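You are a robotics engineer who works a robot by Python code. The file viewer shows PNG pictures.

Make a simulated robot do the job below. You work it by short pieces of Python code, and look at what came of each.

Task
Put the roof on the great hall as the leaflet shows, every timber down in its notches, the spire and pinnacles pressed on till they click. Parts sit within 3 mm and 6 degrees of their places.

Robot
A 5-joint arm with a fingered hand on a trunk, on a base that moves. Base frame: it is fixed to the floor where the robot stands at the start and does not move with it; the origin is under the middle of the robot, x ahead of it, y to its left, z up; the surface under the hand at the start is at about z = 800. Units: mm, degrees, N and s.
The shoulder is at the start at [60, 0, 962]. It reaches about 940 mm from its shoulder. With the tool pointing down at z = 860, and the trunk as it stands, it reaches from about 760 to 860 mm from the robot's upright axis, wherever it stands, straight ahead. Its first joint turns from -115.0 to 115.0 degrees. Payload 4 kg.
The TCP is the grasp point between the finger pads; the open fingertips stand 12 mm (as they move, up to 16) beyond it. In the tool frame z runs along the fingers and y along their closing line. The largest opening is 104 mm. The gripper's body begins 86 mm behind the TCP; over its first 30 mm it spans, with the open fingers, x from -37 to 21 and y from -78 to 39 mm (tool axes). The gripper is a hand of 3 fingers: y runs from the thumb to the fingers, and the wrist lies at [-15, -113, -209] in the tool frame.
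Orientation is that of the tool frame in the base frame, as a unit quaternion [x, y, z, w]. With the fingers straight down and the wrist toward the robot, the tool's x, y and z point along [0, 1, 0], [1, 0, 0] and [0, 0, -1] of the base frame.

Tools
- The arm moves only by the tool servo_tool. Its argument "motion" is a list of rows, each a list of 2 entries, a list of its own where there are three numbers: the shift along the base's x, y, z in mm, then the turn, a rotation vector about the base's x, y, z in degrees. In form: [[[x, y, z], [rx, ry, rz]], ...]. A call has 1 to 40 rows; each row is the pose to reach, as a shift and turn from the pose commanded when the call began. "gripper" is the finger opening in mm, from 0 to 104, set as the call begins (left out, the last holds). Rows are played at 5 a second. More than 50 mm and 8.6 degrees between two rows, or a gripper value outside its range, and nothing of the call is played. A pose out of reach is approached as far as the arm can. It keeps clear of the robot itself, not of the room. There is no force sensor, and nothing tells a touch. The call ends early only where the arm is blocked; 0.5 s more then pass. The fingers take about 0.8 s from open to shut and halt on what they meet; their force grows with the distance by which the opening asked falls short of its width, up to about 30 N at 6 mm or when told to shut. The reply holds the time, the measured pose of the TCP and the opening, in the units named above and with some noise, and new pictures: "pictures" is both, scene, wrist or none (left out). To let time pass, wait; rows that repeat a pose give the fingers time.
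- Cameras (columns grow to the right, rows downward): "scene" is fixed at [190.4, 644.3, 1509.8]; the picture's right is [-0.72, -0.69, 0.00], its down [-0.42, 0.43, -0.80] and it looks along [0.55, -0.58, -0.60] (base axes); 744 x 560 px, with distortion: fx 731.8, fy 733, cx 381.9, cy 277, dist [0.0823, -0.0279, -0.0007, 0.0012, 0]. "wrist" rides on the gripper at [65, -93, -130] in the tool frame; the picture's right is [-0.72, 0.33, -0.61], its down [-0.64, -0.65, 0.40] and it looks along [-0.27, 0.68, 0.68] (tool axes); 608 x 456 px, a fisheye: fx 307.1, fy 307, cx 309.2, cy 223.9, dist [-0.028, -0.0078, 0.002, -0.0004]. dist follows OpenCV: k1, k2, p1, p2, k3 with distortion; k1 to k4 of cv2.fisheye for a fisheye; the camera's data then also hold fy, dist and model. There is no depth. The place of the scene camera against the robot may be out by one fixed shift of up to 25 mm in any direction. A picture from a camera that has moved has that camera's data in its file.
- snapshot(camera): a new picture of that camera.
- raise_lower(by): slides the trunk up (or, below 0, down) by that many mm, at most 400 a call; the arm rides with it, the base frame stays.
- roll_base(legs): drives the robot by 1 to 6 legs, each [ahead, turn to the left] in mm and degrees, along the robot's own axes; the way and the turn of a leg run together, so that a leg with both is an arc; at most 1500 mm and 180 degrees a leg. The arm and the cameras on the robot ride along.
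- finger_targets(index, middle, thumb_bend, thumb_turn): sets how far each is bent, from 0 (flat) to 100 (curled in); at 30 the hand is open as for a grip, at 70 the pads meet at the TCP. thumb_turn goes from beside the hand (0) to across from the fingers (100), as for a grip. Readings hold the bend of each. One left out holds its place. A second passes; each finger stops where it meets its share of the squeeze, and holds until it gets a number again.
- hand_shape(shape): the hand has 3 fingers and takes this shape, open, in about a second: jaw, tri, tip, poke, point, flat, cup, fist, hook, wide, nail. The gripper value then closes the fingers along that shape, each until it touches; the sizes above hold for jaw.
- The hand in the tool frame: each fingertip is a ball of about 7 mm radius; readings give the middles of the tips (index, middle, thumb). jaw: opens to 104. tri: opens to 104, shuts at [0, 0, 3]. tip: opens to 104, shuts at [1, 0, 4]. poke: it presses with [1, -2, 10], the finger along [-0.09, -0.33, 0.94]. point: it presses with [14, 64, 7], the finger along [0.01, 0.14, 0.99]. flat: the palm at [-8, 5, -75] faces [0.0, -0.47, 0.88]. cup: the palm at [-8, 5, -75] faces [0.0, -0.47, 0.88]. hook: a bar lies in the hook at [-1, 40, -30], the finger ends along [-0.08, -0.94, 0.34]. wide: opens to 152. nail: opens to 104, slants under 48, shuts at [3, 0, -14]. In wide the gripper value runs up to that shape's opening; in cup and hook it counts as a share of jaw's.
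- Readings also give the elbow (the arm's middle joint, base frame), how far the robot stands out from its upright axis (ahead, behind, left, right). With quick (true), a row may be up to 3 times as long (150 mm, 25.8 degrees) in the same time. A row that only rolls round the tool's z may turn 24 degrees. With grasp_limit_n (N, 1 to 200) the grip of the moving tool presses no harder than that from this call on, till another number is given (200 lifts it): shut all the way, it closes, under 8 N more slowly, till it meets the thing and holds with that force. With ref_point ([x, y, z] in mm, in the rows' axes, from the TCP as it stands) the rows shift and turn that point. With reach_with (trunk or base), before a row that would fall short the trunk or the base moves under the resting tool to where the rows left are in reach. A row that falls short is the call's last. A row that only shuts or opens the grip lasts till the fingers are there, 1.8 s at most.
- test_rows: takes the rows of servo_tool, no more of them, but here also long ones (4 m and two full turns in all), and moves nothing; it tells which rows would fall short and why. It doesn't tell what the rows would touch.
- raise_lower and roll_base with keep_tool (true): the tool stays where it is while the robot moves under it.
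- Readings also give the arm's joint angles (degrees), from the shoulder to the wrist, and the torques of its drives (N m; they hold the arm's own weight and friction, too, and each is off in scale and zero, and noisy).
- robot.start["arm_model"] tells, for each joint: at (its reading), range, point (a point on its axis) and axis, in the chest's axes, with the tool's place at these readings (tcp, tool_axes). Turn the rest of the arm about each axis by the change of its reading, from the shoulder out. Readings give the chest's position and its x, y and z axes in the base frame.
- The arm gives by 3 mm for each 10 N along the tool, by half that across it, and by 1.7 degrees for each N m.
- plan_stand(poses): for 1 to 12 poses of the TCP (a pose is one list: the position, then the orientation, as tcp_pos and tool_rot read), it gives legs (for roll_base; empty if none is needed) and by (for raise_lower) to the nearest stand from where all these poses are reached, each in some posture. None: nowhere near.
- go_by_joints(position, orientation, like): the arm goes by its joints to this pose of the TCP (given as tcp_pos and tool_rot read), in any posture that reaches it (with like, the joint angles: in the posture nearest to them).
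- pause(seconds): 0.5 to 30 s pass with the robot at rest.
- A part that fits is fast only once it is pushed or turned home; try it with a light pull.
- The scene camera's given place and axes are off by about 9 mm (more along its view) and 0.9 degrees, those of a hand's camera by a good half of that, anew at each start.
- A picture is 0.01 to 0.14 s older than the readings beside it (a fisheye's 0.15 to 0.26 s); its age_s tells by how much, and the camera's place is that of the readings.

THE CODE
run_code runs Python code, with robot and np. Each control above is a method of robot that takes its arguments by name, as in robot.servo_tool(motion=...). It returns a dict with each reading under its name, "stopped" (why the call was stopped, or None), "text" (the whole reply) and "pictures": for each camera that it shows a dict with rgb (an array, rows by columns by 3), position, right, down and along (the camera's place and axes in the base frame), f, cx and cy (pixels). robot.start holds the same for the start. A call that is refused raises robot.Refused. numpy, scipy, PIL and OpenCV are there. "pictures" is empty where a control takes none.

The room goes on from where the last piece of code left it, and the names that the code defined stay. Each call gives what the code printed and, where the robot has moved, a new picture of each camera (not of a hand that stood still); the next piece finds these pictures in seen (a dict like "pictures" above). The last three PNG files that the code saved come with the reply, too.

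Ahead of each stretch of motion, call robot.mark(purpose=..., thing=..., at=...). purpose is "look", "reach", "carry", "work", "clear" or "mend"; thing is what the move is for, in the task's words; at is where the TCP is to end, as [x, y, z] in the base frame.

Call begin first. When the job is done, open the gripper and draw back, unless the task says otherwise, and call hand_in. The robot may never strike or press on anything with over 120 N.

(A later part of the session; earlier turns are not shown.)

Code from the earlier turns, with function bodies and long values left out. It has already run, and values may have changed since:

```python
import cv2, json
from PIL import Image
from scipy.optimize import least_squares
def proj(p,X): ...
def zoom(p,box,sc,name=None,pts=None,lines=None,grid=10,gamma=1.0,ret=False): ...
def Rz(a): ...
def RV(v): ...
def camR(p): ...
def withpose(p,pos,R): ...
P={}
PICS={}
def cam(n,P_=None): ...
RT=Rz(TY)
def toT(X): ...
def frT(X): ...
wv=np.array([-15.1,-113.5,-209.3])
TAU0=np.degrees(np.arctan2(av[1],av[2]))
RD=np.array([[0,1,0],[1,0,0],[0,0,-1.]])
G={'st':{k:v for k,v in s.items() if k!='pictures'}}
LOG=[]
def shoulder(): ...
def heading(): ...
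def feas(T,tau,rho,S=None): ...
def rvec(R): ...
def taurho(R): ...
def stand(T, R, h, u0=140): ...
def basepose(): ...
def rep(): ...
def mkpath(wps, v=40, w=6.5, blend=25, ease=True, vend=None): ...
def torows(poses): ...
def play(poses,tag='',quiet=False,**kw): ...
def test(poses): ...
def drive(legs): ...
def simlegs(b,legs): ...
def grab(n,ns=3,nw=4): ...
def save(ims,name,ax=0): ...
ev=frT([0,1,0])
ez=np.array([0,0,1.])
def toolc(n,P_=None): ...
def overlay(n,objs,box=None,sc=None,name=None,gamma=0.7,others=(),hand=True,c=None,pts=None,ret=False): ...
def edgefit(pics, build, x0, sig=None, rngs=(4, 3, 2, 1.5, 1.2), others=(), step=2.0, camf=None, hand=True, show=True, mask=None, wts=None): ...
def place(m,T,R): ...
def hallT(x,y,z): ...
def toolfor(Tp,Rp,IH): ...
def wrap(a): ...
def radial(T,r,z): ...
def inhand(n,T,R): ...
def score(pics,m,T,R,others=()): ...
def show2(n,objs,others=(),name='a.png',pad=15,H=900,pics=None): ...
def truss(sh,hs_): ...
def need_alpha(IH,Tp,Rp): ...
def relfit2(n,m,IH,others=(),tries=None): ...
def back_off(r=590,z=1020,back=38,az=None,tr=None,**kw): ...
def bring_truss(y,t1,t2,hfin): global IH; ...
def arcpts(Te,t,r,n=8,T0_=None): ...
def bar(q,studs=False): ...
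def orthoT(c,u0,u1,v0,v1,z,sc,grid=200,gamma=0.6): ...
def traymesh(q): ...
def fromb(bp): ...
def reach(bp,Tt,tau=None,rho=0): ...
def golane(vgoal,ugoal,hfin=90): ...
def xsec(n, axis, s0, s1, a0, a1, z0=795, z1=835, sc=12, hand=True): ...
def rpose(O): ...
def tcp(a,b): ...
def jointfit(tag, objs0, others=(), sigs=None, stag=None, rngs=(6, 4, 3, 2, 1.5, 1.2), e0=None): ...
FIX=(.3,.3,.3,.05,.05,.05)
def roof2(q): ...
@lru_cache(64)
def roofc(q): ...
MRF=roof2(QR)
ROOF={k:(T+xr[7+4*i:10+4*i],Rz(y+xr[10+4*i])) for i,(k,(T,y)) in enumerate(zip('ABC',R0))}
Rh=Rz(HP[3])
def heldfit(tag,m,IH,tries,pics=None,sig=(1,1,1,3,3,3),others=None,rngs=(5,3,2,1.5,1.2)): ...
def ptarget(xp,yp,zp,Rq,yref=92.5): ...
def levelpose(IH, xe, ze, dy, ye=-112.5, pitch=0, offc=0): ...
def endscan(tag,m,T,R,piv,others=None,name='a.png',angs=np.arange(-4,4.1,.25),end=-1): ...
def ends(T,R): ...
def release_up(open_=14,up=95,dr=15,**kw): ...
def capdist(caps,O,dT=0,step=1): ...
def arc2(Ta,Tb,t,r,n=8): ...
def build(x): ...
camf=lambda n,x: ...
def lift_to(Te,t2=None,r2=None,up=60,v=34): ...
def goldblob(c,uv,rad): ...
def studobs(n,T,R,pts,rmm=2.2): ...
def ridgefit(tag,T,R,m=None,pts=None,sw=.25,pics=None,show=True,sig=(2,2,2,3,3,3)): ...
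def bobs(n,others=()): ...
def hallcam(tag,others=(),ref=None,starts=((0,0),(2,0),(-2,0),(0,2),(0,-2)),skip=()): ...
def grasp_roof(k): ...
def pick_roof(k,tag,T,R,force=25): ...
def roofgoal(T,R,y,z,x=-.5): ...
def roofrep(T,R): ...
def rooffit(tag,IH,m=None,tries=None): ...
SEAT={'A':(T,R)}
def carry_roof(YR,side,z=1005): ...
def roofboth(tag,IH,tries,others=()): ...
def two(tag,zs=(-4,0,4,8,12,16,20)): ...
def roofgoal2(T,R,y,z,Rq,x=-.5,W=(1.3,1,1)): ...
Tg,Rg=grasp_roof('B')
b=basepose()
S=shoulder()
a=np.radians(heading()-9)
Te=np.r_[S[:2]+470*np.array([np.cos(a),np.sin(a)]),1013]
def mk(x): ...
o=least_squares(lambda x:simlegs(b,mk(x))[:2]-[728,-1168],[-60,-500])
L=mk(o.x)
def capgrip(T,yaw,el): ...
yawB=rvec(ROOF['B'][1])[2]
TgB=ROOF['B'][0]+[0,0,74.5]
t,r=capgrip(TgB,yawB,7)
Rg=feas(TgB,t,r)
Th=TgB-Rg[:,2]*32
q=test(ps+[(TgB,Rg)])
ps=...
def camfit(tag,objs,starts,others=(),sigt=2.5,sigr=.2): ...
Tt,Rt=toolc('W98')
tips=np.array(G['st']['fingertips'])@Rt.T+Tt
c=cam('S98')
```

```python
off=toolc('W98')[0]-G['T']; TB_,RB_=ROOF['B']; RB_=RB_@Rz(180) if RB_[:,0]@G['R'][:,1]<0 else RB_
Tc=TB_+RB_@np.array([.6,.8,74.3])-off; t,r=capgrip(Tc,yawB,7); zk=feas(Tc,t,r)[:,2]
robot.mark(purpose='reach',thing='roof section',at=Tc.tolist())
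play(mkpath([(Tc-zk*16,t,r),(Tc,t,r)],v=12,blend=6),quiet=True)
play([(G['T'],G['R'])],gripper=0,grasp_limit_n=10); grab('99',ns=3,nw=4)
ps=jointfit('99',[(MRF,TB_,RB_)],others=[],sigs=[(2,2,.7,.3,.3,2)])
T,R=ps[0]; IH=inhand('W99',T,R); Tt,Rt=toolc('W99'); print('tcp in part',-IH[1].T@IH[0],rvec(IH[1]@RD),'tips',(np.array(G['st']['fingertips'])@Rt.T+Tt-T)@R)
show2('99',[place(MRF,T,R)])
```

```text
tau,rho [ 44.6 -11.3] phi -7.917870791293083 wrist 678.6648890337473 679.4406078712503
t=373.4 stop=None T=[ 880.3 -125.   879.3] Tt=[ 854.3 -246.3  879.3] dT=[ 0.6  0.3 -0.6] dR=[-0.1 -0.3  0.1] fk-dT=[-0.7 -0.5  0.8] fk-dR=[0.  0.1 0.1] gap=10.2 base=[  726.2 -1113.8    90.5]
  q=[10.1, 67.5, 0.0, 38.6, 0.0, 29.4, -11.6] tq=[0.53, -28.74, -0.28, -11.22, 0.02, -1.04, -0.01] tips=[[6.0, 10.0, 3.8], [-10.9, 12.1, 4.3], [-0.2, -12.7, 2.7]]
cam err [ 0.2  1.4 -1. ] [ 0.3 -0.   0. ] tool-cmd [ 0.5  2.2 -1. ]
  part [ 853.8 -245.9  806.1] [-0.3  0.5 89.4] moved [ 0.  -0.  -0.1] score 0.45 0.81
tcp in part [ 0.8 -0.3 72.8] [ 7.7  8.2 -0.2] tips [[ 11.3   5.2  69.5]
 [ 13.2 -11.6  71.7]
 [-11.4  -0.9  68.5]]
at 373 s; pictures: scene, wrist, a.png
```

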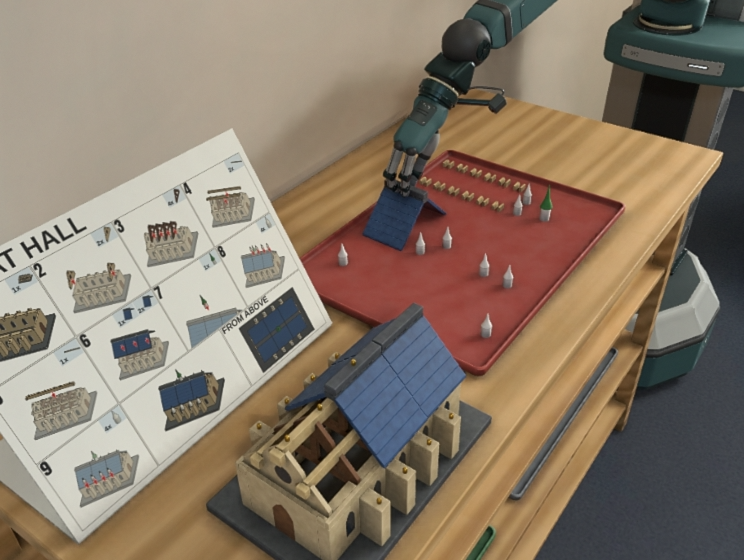

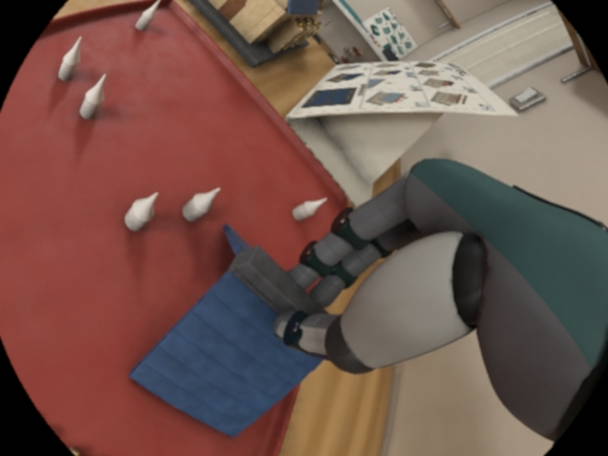

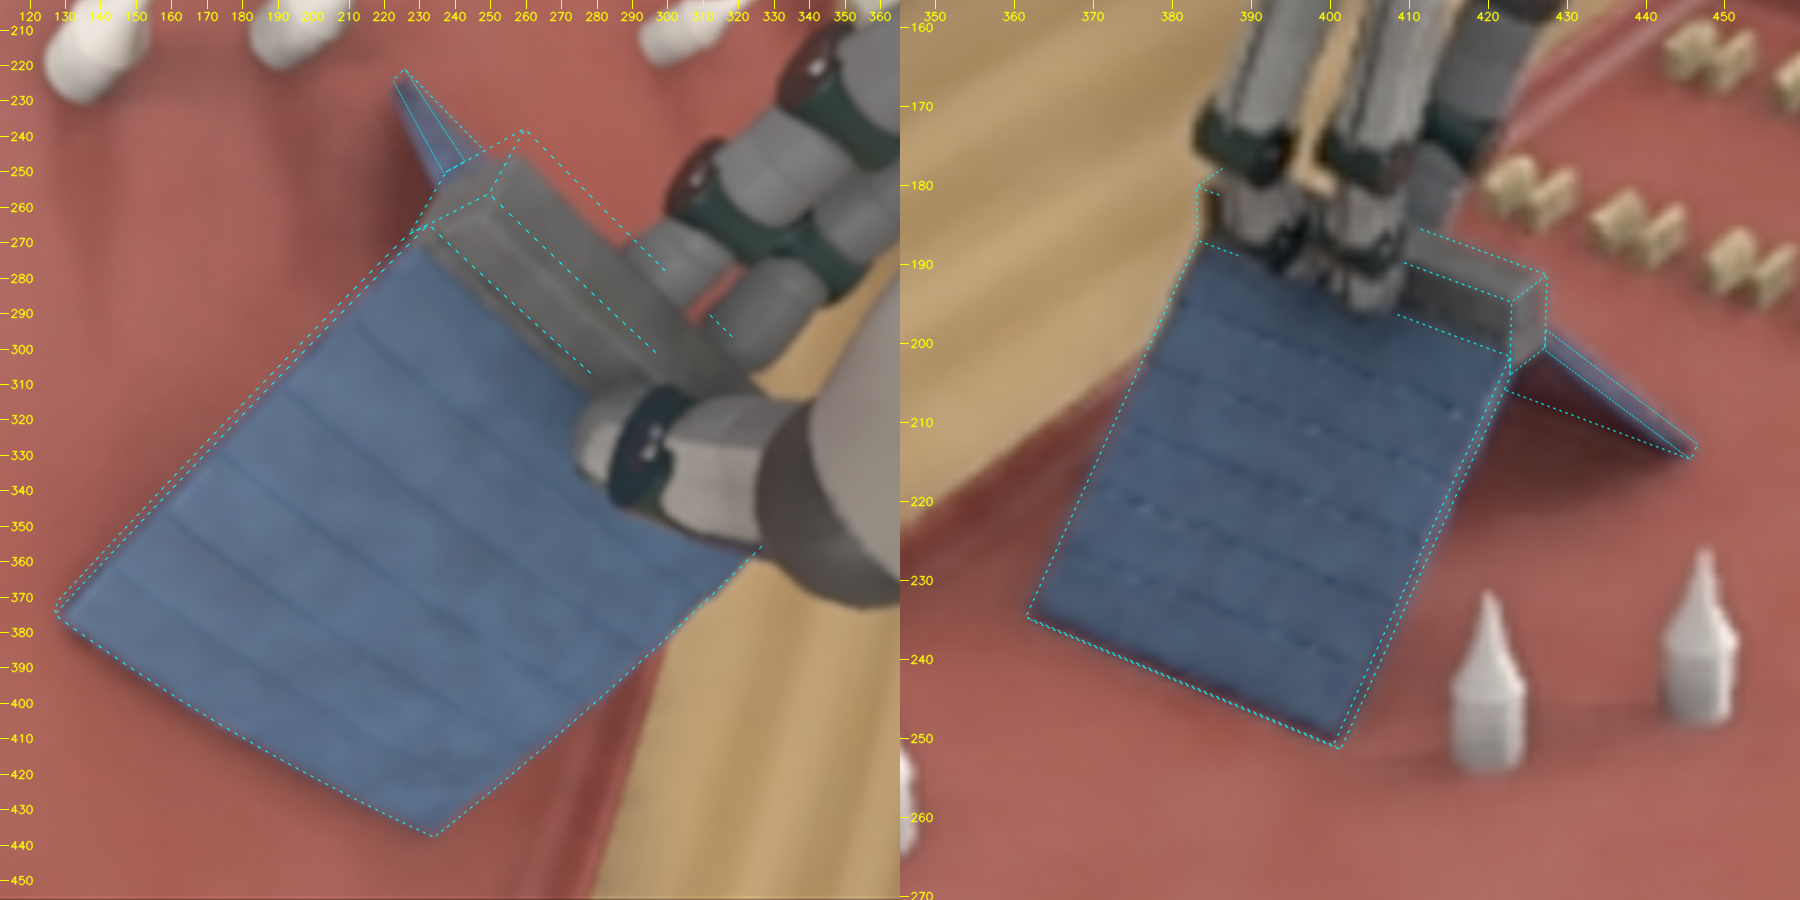

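```python
camfit('99',[(MRF,TB_,RB_)],[ev*a+ez*b_ for a in(-2,1,4) for b_ in(1,4,7)])
T,R=TB_,RB_; IH=inhand('W99',T,R); Tt,Rt=toolc('W99'); print('tcp in part',-IH[1].T@IH[0],rvec(IH[1]@RD),'tips',(np.array(G['st']['fingertips'])@Rt.T+Tt-T)@R)
tips=np.array(G['st']['fingertips'])@Rt.T+Tt
save([overlay('W99',[place(MRF,T,R)],box=(220,220,360,360),sc=6,ret=True,pts=proj(cam('W99'),tips)),overlay('S99',[place(MRF,T,R)],box=(375,160,435,220),sc=14,ret=True,pts=proj(cam('S99'),tips))],'a.png',1)
```

```text
[(0.56, [-0.8, 2.9, 3.2]), (0.56, [-0.9, 3.0, 3.1]), (0.56, [-0.9, 2.9, 3.1]), (0.56, [-0.8, 2.8, 3.2])]
[-0.4  0.2  0. ] tool-cmd [-1.1  2.5  1.6]
tcp in part [ 1.8  1.1 75.3] [ 6.5  7.8 -0.3] tips [[ 12.2   6.6  71.8]
 [ 14.1 -10.2  73.9]
 [-10.5   0.5  71.2]]
at 373 s; pictures: a.png
```

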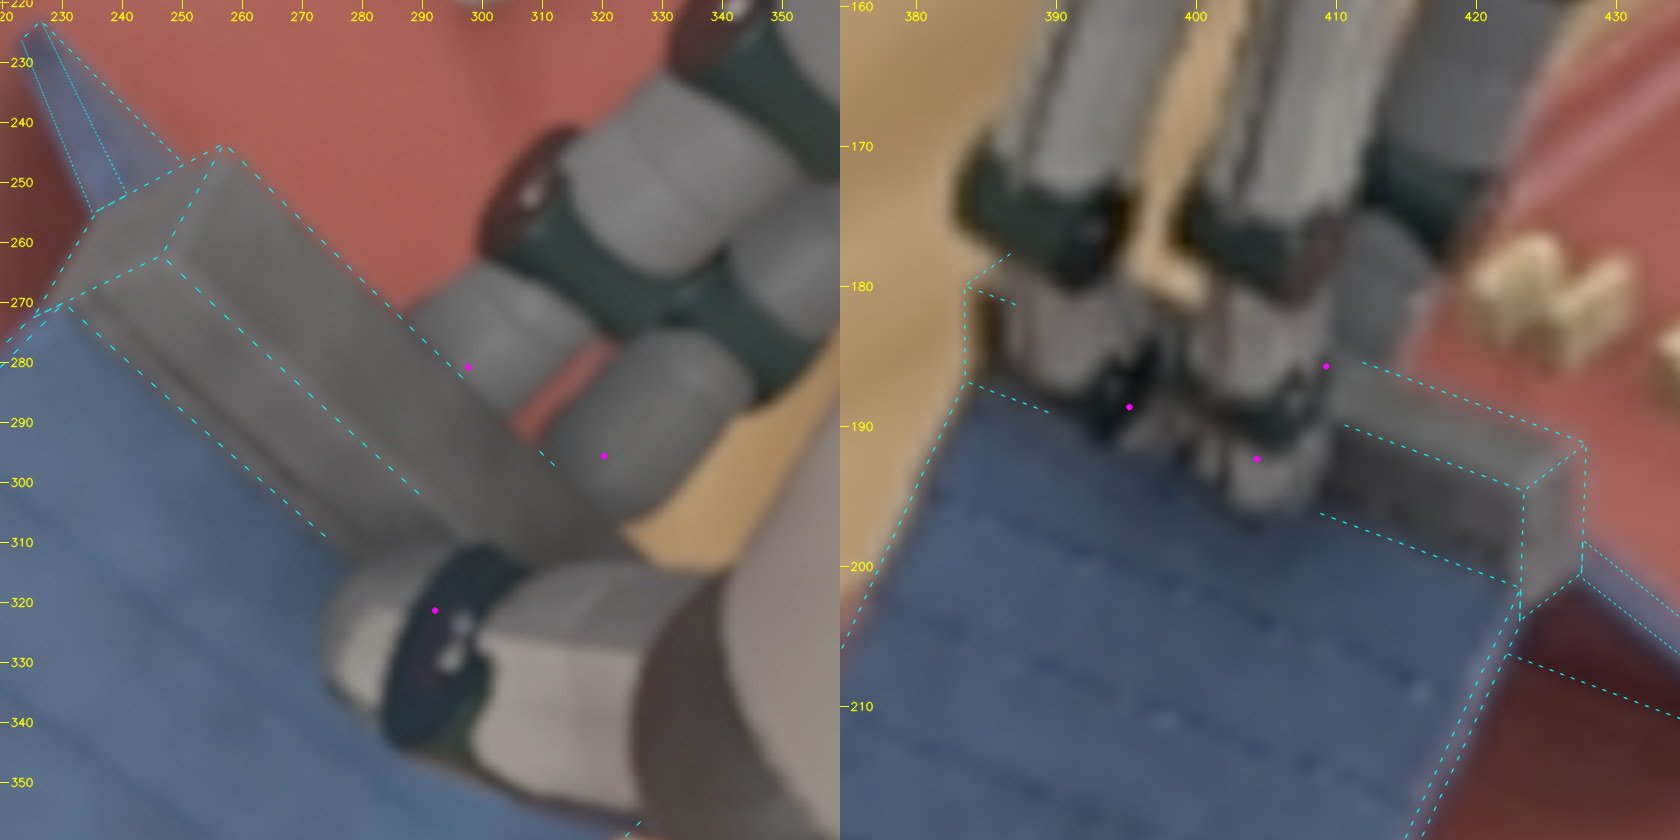

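```python
import inspect
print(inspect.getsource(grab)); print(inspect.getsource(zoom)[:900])
rep()
a=PICS['S99']['rgb'] if 'S99' in PICS else None
s=robot.snapshot(camera='scene'); w=robot.snapshot(camera='wrist')
sa=s['pictures']['scene']['rgb']; wa=w['pictures']['wrist']['rgb']
Image.fromarray(cv2.resize(sa,None,fx=1.8,fy=1.8,interpolation=cv2.INTER_CUBIC)).save('a.png')
Image.fromarray(cv2.resize(wa,None,fx=2,fy=2,interpolation=cv2.INTER_CUBIC)).save('b.png')
print([k for k in PICS if k[1:3] in('97','98','99')])
```

```text
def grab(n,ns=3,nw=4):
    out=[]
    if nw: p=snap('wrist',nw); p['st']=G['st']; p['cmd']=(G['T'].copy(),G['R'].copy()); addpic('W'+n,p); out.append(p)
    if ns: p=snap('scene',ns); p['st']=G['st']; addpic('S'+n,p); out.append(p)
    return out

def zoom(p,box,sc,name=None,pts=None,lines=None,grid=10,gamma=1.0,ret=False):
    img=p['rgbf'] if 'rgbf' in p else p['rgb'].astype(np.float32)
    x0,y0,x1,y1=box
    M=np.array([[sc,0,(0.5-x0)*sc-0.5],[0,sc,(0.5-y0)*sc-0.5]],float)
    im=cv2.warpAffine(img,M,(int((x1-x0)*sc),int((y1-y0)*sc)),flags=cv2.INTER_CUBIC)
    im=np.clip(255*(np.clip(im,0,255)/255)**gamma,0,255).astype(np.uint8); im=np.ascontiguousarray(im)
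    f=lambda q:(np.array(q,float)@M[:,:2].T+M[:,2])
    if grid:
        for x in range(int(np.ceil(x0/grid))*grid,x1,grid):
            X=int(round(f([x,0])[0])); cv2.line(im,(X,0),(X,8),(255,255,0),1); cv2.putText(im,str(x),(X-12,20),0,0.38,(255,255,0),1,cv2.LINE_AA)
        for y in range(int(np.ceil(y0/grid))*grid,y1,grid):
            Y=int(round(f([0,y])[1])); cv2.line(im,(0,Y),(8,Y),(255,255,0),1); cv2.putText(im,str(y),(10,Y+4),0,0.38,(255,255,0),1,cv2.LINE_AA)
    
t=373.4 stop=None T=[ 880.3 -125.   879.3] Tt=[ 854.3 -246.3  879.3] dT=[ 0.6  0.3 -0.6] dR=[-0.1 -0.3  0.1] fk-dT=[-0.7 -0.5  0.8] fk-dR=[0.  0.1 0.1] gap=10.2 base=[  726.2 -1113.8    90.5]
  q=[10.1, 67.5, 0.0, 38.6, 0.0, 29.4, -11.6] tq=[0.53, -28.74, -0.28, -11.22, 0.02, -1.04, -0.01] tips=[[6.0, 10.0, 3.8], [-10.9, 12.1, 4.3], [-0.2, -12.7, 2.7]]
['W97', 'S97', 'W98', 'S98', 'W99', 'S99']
at 373 s; pictures: a.png, b.png
```

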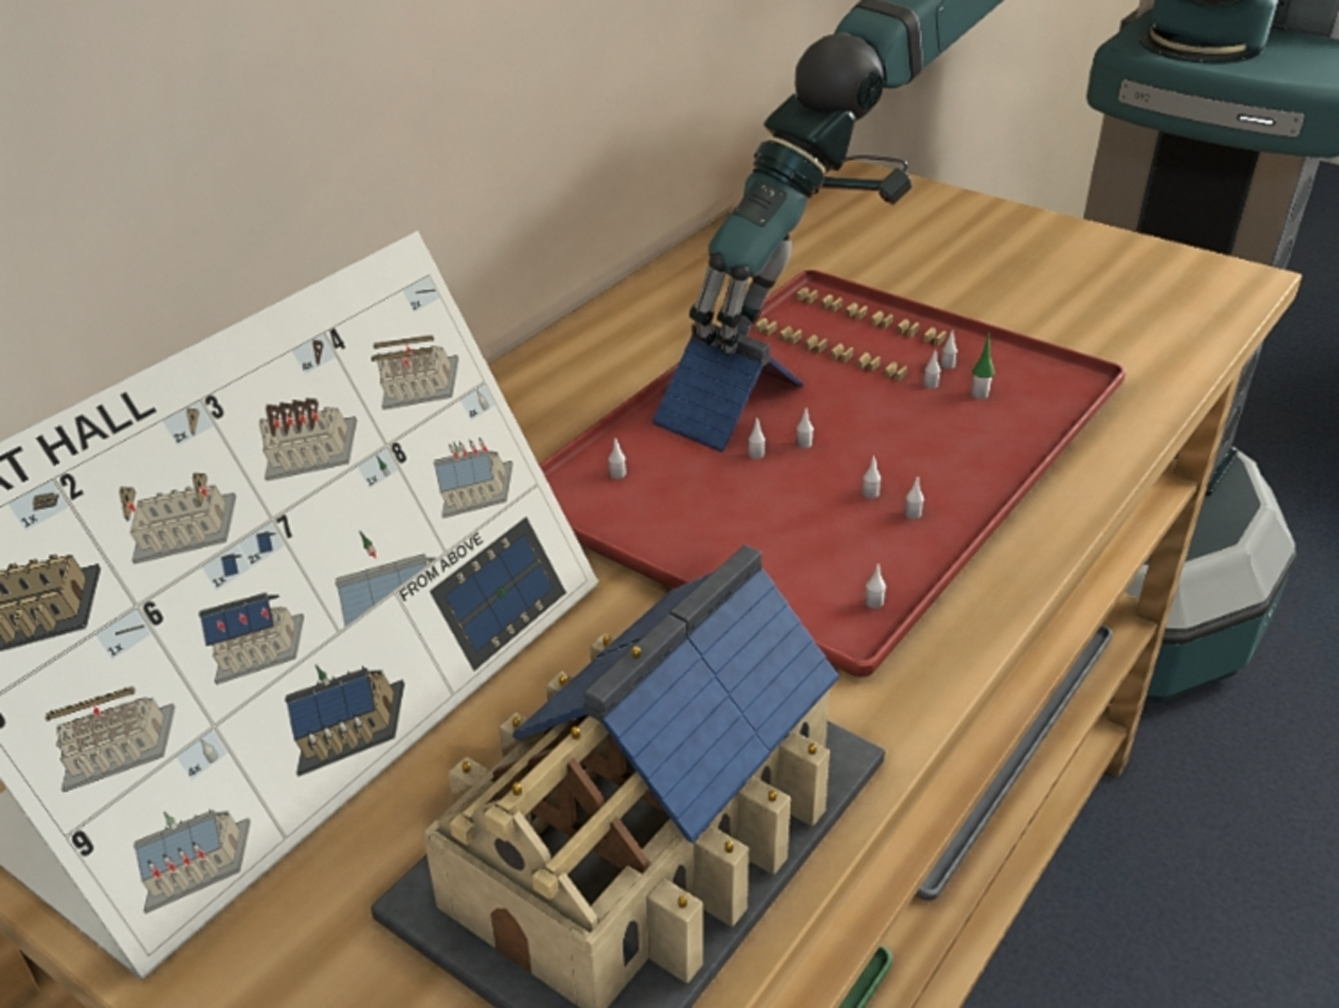

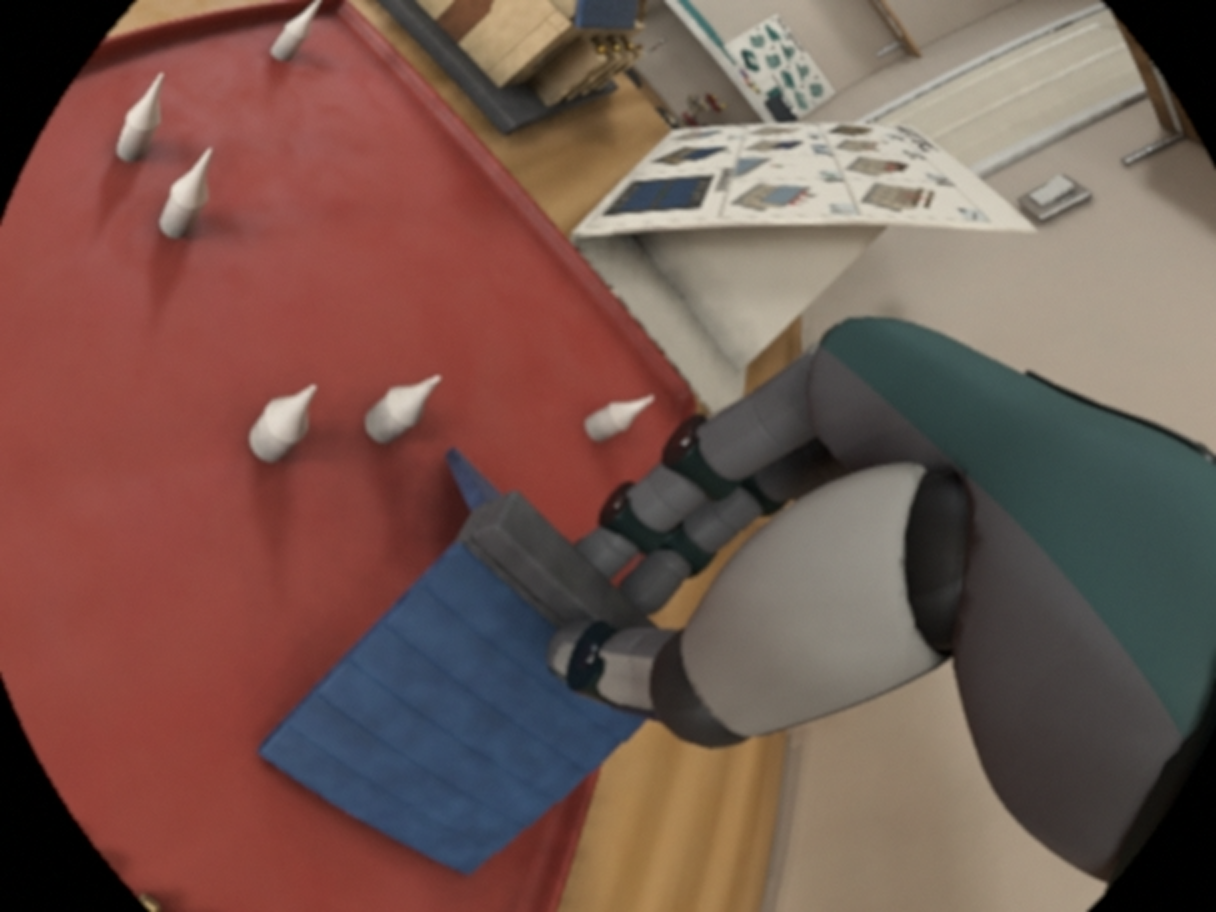

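```python
T0_=G['T'].copy(); t,r,_=taurho(G['R']); rr=np.linalg.norm((T0_-shoulder())[:2]); print(rr,t,r)
Te=radial(T0_,480,1015)
p1=[(T0_+[0,0,4],G['R']),(T0_+[0,0,12],G['R'])]; G['T']=p1[-1][0]
p2=mkpath([(radial(T0_,rr-3,T0_[2]+60),t,r),(radial(T0_,rr-120,T0_[2]+115),t,r),(Te,t,r)],v=30,blend=30); G['T']=T0_
PP=p1+p2; print(len(PP)); test(PP)
# where the tool must be at the hall
Tp=hallT(-.5,80.3,0.5); Tt,Rt=toolfor(Tp,Rh,IH); print(toT(Tt),taurho(Rt)); print(stand(Tt,Rt,90,160))
Rh2=Rh@Rz(180); Tt2,Rt2=toolfor(Tp,Rh2,IH); print(toT(Tt2),taurho(Rt2))
```

```text
817.3639950673867 44.62632922359272 -11.308750190272121
17
every row is in reach
fingertips at the last pose, as now bent (base frame): [[867.0, -452.0, 1011.0], [884.0, -449.0, 1014.0], [876.0, -475.0, 1010.0]]
[619.8 274.5 960. ] (np.float64(44.09611493098554), np.float64(-11.272488321220019), np.float64(-0.9181346031325806))
(array([160. , 278.6,  90. ]), np.float64(327.2855878749098), np.float64(-8.918134603132579))
[616.2 272.2 960. ] (np.float64(44.09611493098554), np.float64(-11.272488321220013), np.float64(179.0818653968674))
at 373 s; pictures: scene, wrist
```

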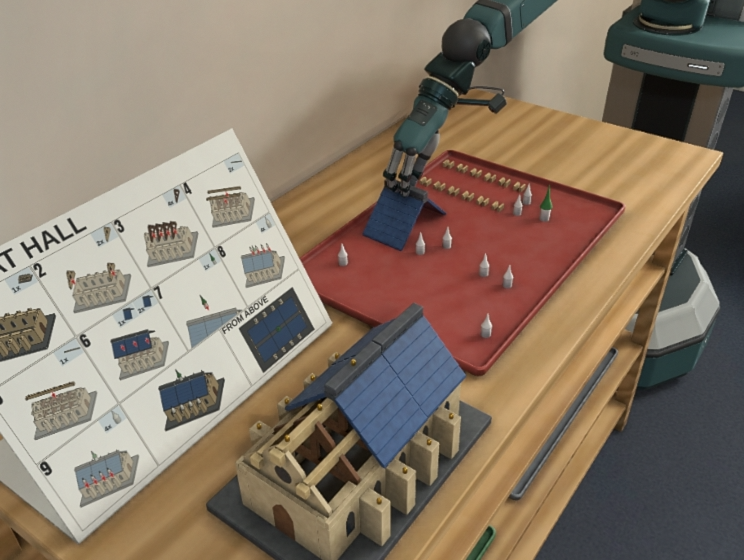

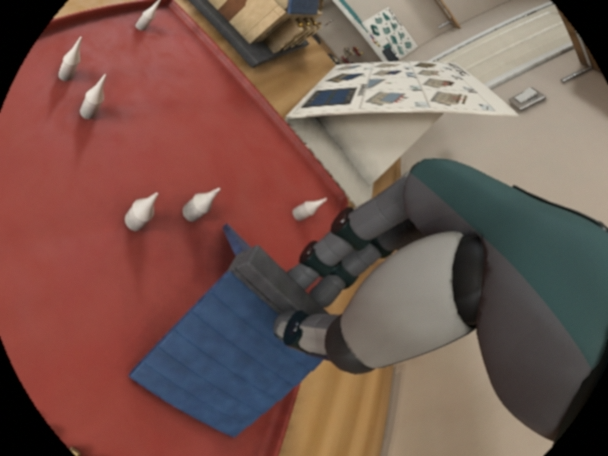

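```python
robot.mark(purpose='carry',thing='roof section',at=Tt.tolist())
play([(T0_+[0,0,4],G['R']),(T0_+[0,0,11],G['R']),(T0_+[0,0,19],G['R']),(T0_+[0,0,24],G['R'])])
grab('100')
T,R,ih=two('100',zs=(-4,0,4))
show2('100',[place(MRF,T,R)])
```

```text
t=374.7 stop=None T=[ 880.1 -124.6  903.6] Tt=[ 854.2 -245.9  903.6] dT=[ 0.4  0.7 -0.3] dR=[-0.  -0.2  0.2] fk-dT=[ 0.8 -0.9  1.1] fk-dR=[ 0.   0.  -0.1] gap=10.1 base=[  726.1 -1113.7    90.5]
  q=[10.2, 65.9, 0.0, 37.7, 0.0, 31.8, -11.6] tq=[0.51, -29.55, -0.35, -12.23, 0.02, -0.98, 0.03] tips=[[6.0, 10.0, 3.8], [-10.9, 12.1, 4.3], [-0.2, -12.7, 2.7]]
W100 0.57 tcp in part [ 0.6  1.1 74.5] rot [5.2 8.7 1.3]
S100 0.82 tcp in part [ 0.5  1.4 75.9] rot [5.6 8.4 0.6]
at 375 s; pictures: scene, wrist, a.png
```

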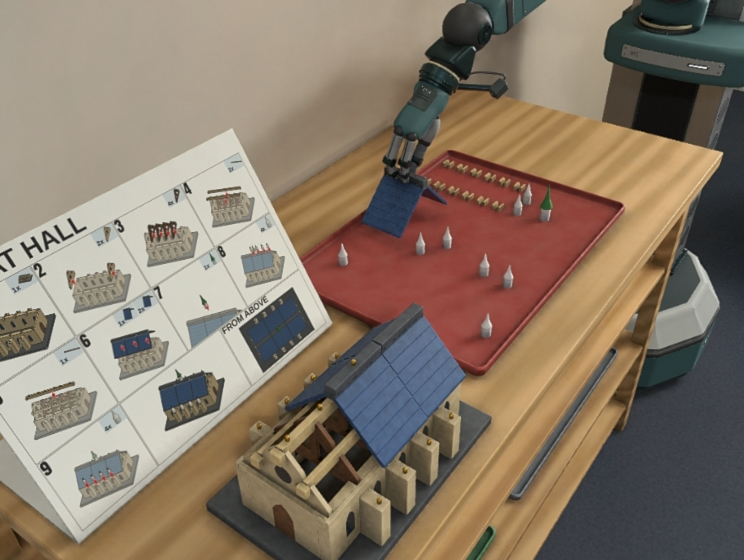

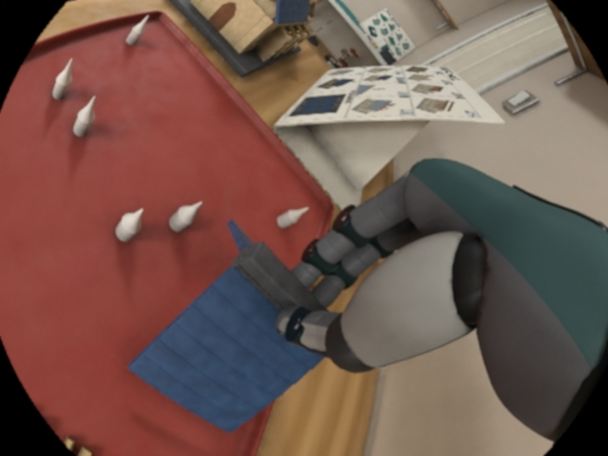

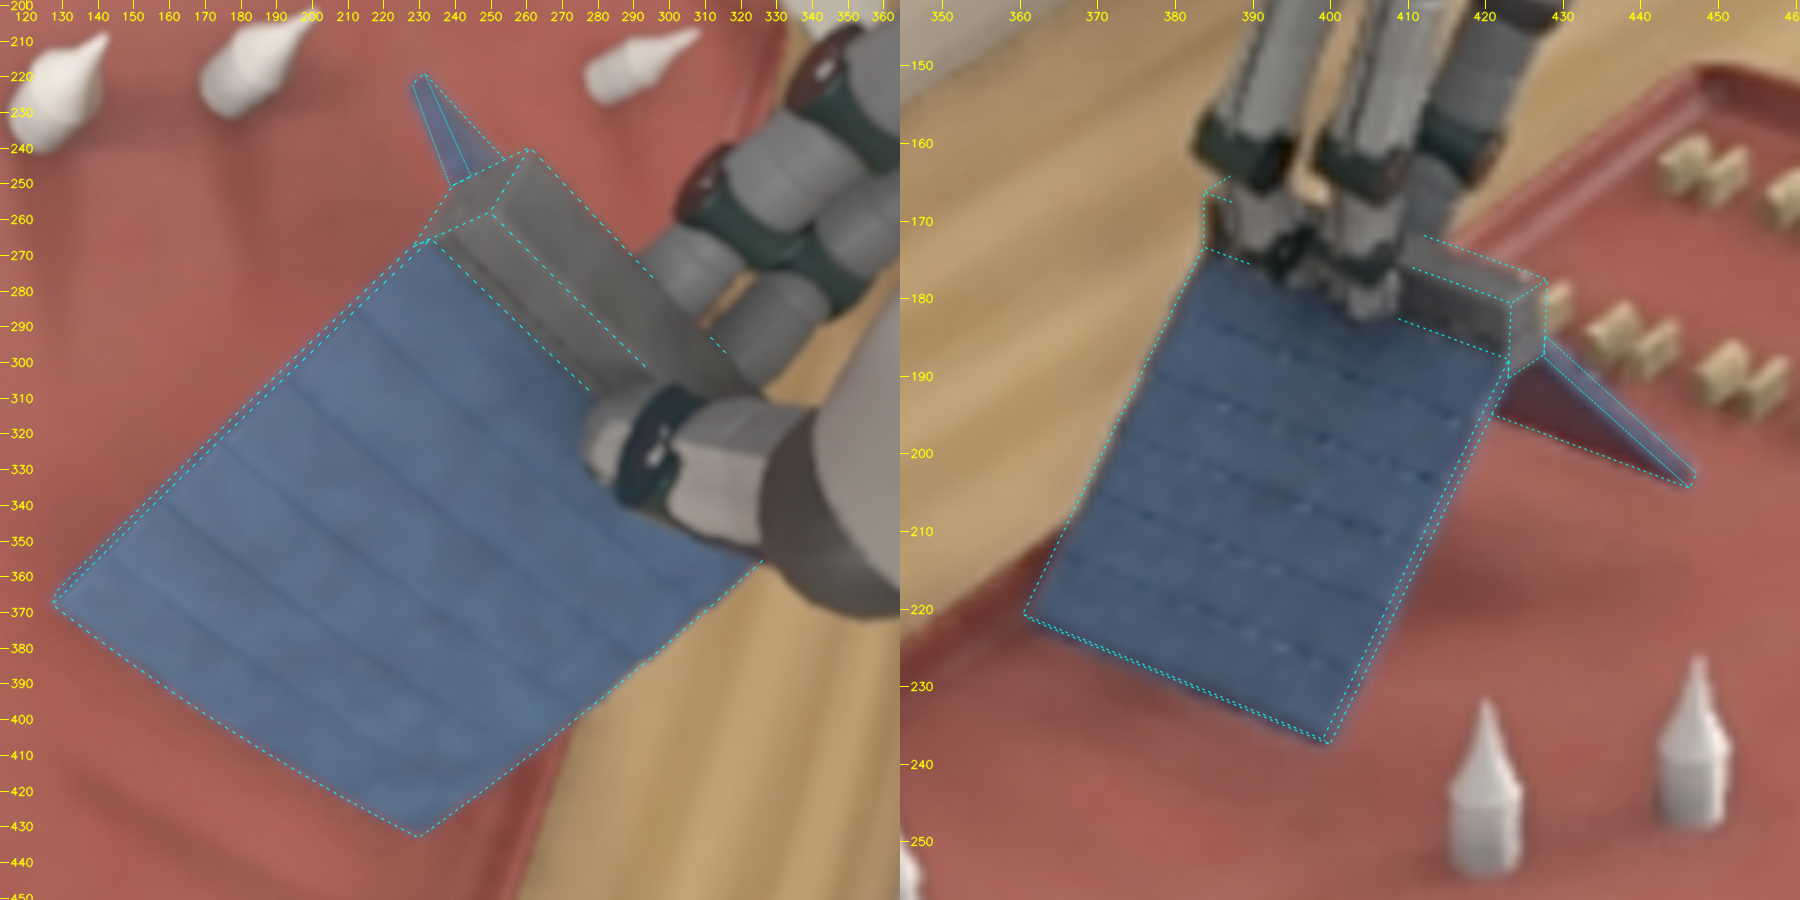

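```python
IH=ih
Te=radial(T0_,475,1045)
p2=mkpath([(radial(T0_,rr-4,T0_[2]+70),t,r),(radial(T0_,rr-130,T0_[2]+135),t,r),(Te,t,r)],v=30,blend=30)
o=robot.test_rows(motion=torows(p2)); print(o['text'][:100])
if 'every row' in o['text']:
    play(p2); grab('101')
    b=basepose(); print(b)
    print([ (l[0],np.round(l[1]['robot x, y, heading'],1).tolist()) for l in LOG if l[0]=='drive'][-8:])
```

```text
every row is in reach
fingertips at the last pose, as now bent (base frame): [[867.0, -457.0, 1041.0
t=378.1 stop=None T=[ 874.9 -468.4 1044.9] Tt=[ 801.2 -585.6 1044.9] dT=[ 1.3 -0.9 -0.1] dR=[-0.  -0.1  0.1] fk-dT=[-0.3 -0.2 -0.3] fk-dR=[ 0.1  0.1 -0.1] gap=9.8 base=[  726.4 -1114.2    90.5]
  q=[10.6, -4.7, 0.0, 124.6, 0.0, 15.4, -11.3] tq=[0.55, -9.44, -0.32, -11.62, -0.01, -0.95, 0.03] tips=[[6.0, 10.0, 3.8], [-10.9, 12.1, 4.3], [-0.6, -12.9, 3.0]]
[  726.4 -1114.2    90.5]
[('drive', [176.0, -76.9, 98.5]), ('drive', [153.2, 61.8, 98.6]), ('drive', [226.6, -413.1, 99.0]), ('drive', [138.9, 170.2, 98.6]), ('drive', [136.0, 145.8, 98.4]), ('drive', [322.7, -1086.0, 98.6]), ('drive', [884.2, -1056.5, 98.5]), ('drive', [876.5, -999.7, 98.5])]
at 378 s; pictures: scene, wrist
```

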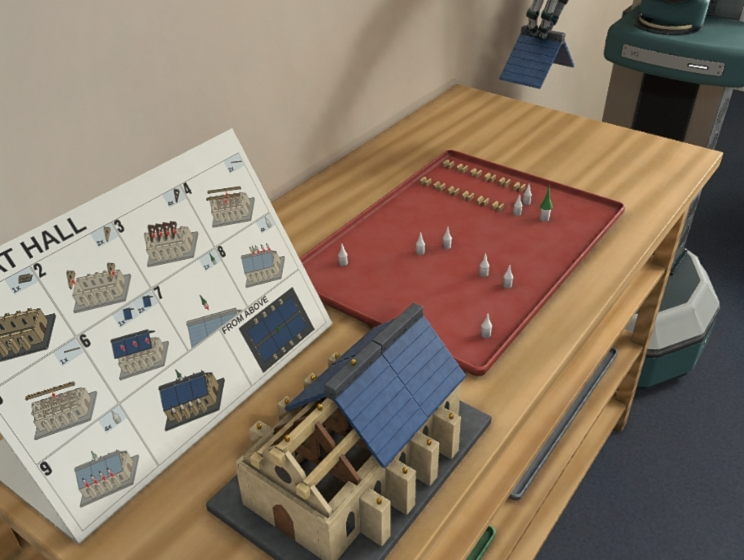

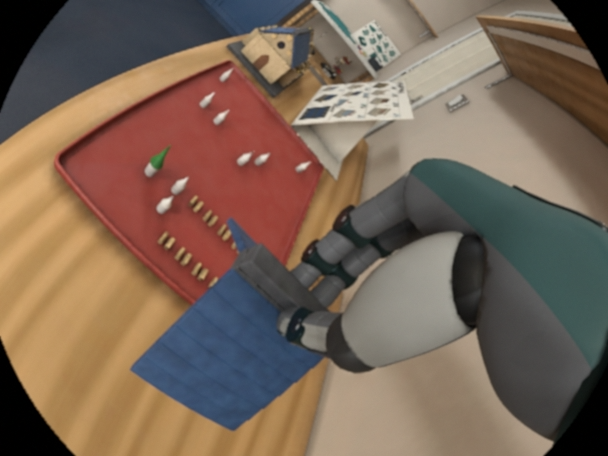

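```python
b=basepose()
l1=[[-59,0],[0,180-b[2]]]; e=simlegs(b,l1); l2=[[e[0]-534,0],[366*np.pi/2,-90]]; legs=l1+l2
print(legs,simlegs(b,legs))
drive(legs); grab('102')
```

```text
[[-59, 0], [0, np.float64(89.45421879154529)], [np.float64(192.95920678188747), 0], [574.9114556069321, -90]] [ 168.  -807.2   90. ]
t=388.4 stop=None T=[ 283.2 -247.5 1045.2] Tt=[ 246.  -284.5 1045.2] dT=[0. 0. 0.] dR=[-0.  -0.2 -0.1] fk-dT=[-1.1 -0.1  0.7] fk-dR=[0.  0.2 0.1] gap=8.4 base=[ 168.5 -813.    90.3]
  q=[10.5, -4.7, 0.0, 124.5, 0.0, 15.5, -11.3] tq=[0.52, -10.07, -0.3, -11.18, 0.02, -1.04, 0.03] tips=[[6.0, 10.0, 3.8], [-10.7, 11.0, 3.3], [0.1, -11.7, 2.7]]
at 388 s; pictures: scene, wrist
```

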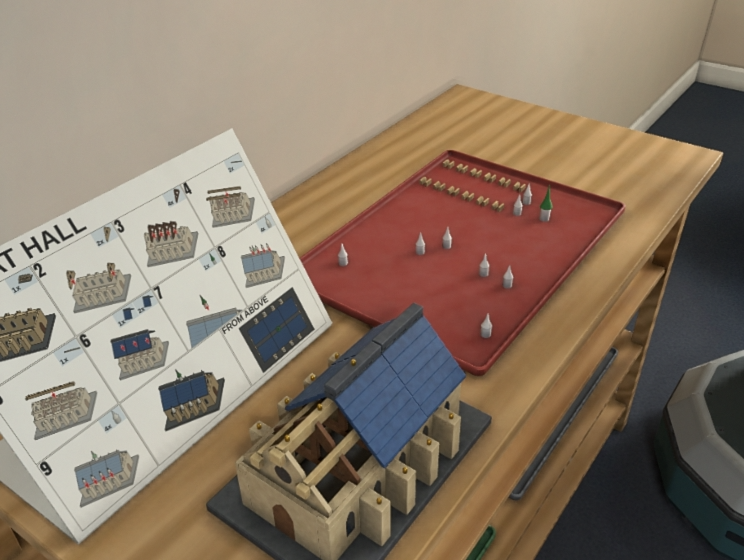

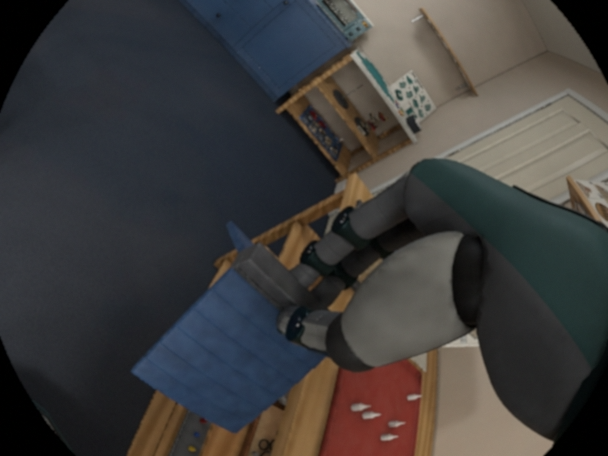

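```python
for tag in('101','102'):
    w='W'+tag; P['e_t'+w][:]=0; Tt_,Rt_=toolc(w); out=[]
    for dv in [(0,0,0),(2,0,0),(-2,0,0),(0,2,0),(0,-2,0)]:
        def pose(x): D=RV(np.array(dv)+x[3:]); return Tt_+Rt_@(D@IH[0]+x[:3]),Rt_@D@IH[1]
        x=edgefit([w],lambda x:[place(MRF,*pose(x))],np.zeros(6),sig=(1,1,1,4,4,4),rngs=(6,4,3,2,1.5,1.2),step=2,show=False); T,R=pose(x); out.append((score([w],MRF,T,R),T,R))
    sc,T,R=max(out,key=lambda o:o[0]); ih=inhand(w,T,R); print(w,round(sc,2),'tcp in part',-ih[1].T@ih[0],'rot',rvec(ih[1]@RD))
ims=[zoom(cam('W'+tag),(210,200,350,360),4.2,ret=True,gamma=.7) for tag in('100','101','102')]
save(ims,'a.png',1)
print([(l[1]['t'],l[1]['finger_gap']) for l in LOG[-30:]])
```

```text
W101 0.54 tcp in part [ 0.5  1.6 74.8] rot [ 4.1  8.8 -0.2]
W102 0.54 tcp in part [-0.1  1.  74. ] rot [ 5.5  7.7 -0.1]
[(313.2, 10.7), (316.1, 9.9), (317.6, 9.9), (319.1, 9.9), (320.5, 10.5), (321.1, 10.6), (323.8, 26.2), (326.6, 26.2), (328.0, 26.2), (329.4, 26.2), (330.9, 10.8), (333.4, 9.1), (333.9, 9.3), (334.8, 10.6), (338.4, 10.0), (339.9, 10.3), (341.0, 10.3), (342.2, 10.3), (343.8, 10.3), (346.2, 23.3), (352.5, 23.3), (356.3, 23.4), (366.8, 23.4), (368.0, 23.4), (371.0, 23.4), (372.3, 23.4), (373.4, 10.2), (374.7, 10.1), (378.1, 9.8), (388.4, 8.4)]
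at 388 s; pictures: a.png
```

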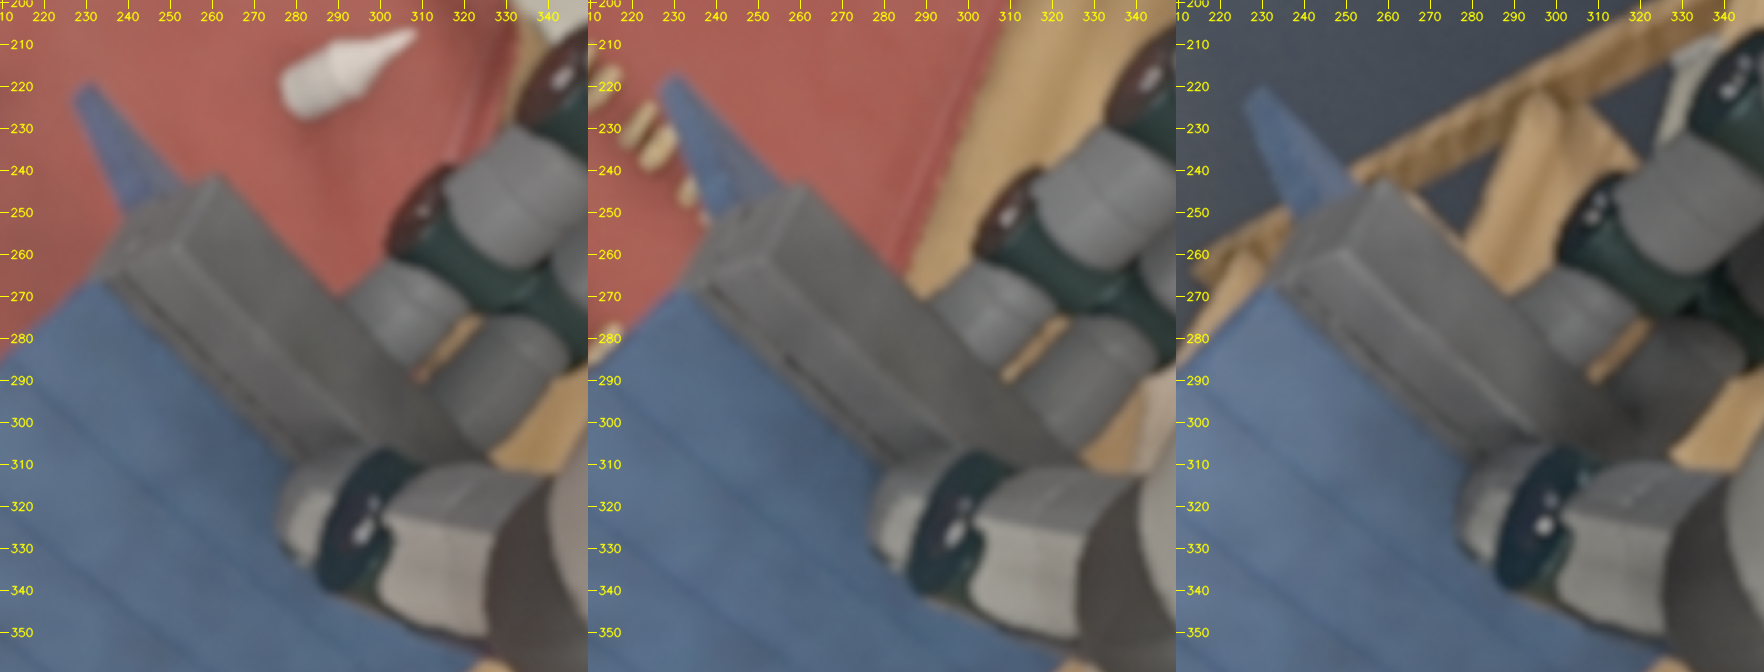

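```python
IH=ih
Tp=hallT(-.5,83.3,0.5); Tt,Rt=toolfor(Tp,Rh,IH); b=basepose(); print(toT(Tt),taurho(Rt))
u1=b[0]+np.cos(np.radians(b[2]))*(toT(Tt)[1]-b[1]); st_=stand(Tt,Rt,b[2],u1); d=st_[0][1]-b[1]; e=simlegs(b,[[d,0]]); print(st_,d,e)
Te=Tt-frT(np.r_[e[:2]-b[:2],0]); Te[2]=1045; tg,rg,_=taurho(Rt); print(toT(Te),np.linalg.norm((Te-shoulder())[:2]))
PP=mkpath(arcpts(Te,tg,rg,n=12),v=40,w=6,blend=20); print(len(PP)); o=test(PP)
```

```text
[617.9 277.4 958.7] (np.float64(43.12639101018146), np.float64(-11.218684038364668), np.float64(-0.73434983499971))
(array([163.6, 279.2,  90.3]), np.float64(325.11518757300047), np.float64(-8.73434983499971)) 1092.1159829632822 [163.6 279.1  90.3]
[ 622.8 -814.8 1045. ] 458.63833459656195
20
every row is in reach
fingertips at the last pose, as now bent (base frame): [[740.0, -713.0, 1041.0], [742.0, -729.0, 1043.0], [718.0, -722.0, 1040.0]]
at 388 s; pictures: scene, wrist
```

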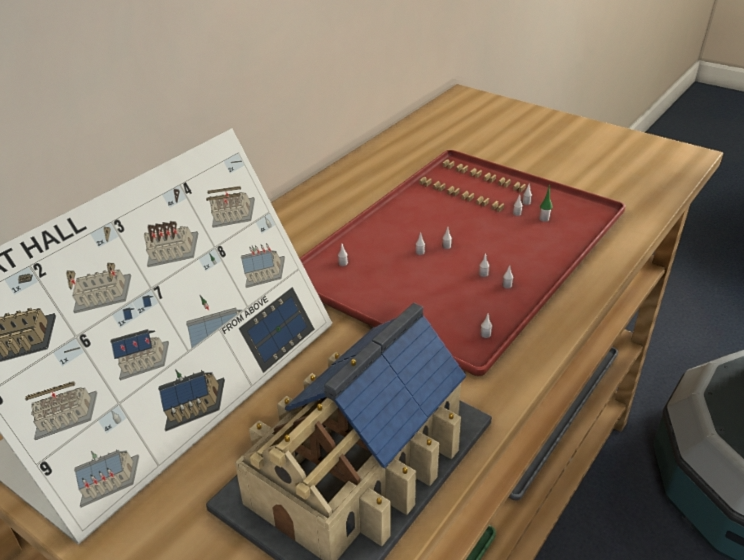

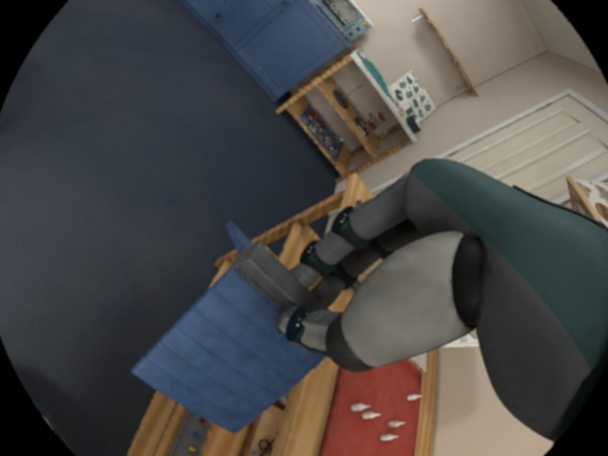

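```python
robot.mark(purpose='carry',thing='roof section',at=Tt.tolist())
r_=play(PP)
if not r_['stopped']:
    drive([[d,0]]); grab('103')
    T,R,ih=rooffit('103',IH)
```

```text
t=392.9 stop=None T=[ 729.4 -720.7 1044.9] Tt=[ 622.  -815.2 1044.9] dT=[-0.7 -0.6 -0.1] dR=[0.  0.1 0.1] fk-dT=[0.3 0.4 1. ] fk-dR=[-0.1 -0.  -0. ] gap=8.5 base=[ 168.6 -813.1   90.3]
  q=[99.0, -6.8, 0.0, 125.9, 0.0, 17.9, -11.3] tq=[0.91, -8.85, -0.39, -11.0, 0.06, -0.99, -0.01] tips=[[6.8, 9.9, 3.9], [-10.7, 11.0, 3.3], [0.1, -12.3, 2.9]]
t=398.3 stop=None T=[ 574.7  363.5 1045.5] Tt=[ 619.7  280.  1045.5] dT=[0. 0. 0.] dR=[-0.   0.2  0. ] fk-dT=[-0.1  0.3 -0.3] fk-dR=[ 0.  -0.2 -0. ] gap=8.8 base=[165.8 283.2  90.1]
  q=[99.0, -6.8, 0.0, 125.9, 0.0, 17.9, -11.3] tq=[0.92, -9.27, -0.3, -11.19, 0.0, -1.01, -0.01] tips=[[6.8, 9.9, 3.9], [-10.7, 11.0, 3.3], [0.1, -12.3, 2.9]]
hall score 0.44 studs 0 cam err [-1.2  2.9 -1. ] [-0.7 -0.4 -0.3] tool-cmd [-1.7  1.8  0.2]
score 0.56 in hall [ 0.9 87.4 86.4] [-0.1 -1.9  0.2] tcp in part [ 1.2  1.2 75.1] rot [-1.9  0.7 -0.3]
score 0.56 in hall [ 0.9 87.6 86.5] [ 0.  -2.   0.2] tcp in part [ 1.2  1.2 75. ] rot [-1.9  0.8 -0.3]
score 0.46 in hall [-3.3 90.3 87.2] [1.7 0.9 1.5] tcp in part [ 1.7  0.6 74.4] rot [ 0.8  2.7 -1.8]
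cap bottom [ -1.1  87.5 145.5] rot [-0.1 -1.9  0.2] holes [[-1.2, 111.5, 145.5], [-1.0, 63.5, 145.5]]
at 398 s; pictures: scene, wrist, a.png
```

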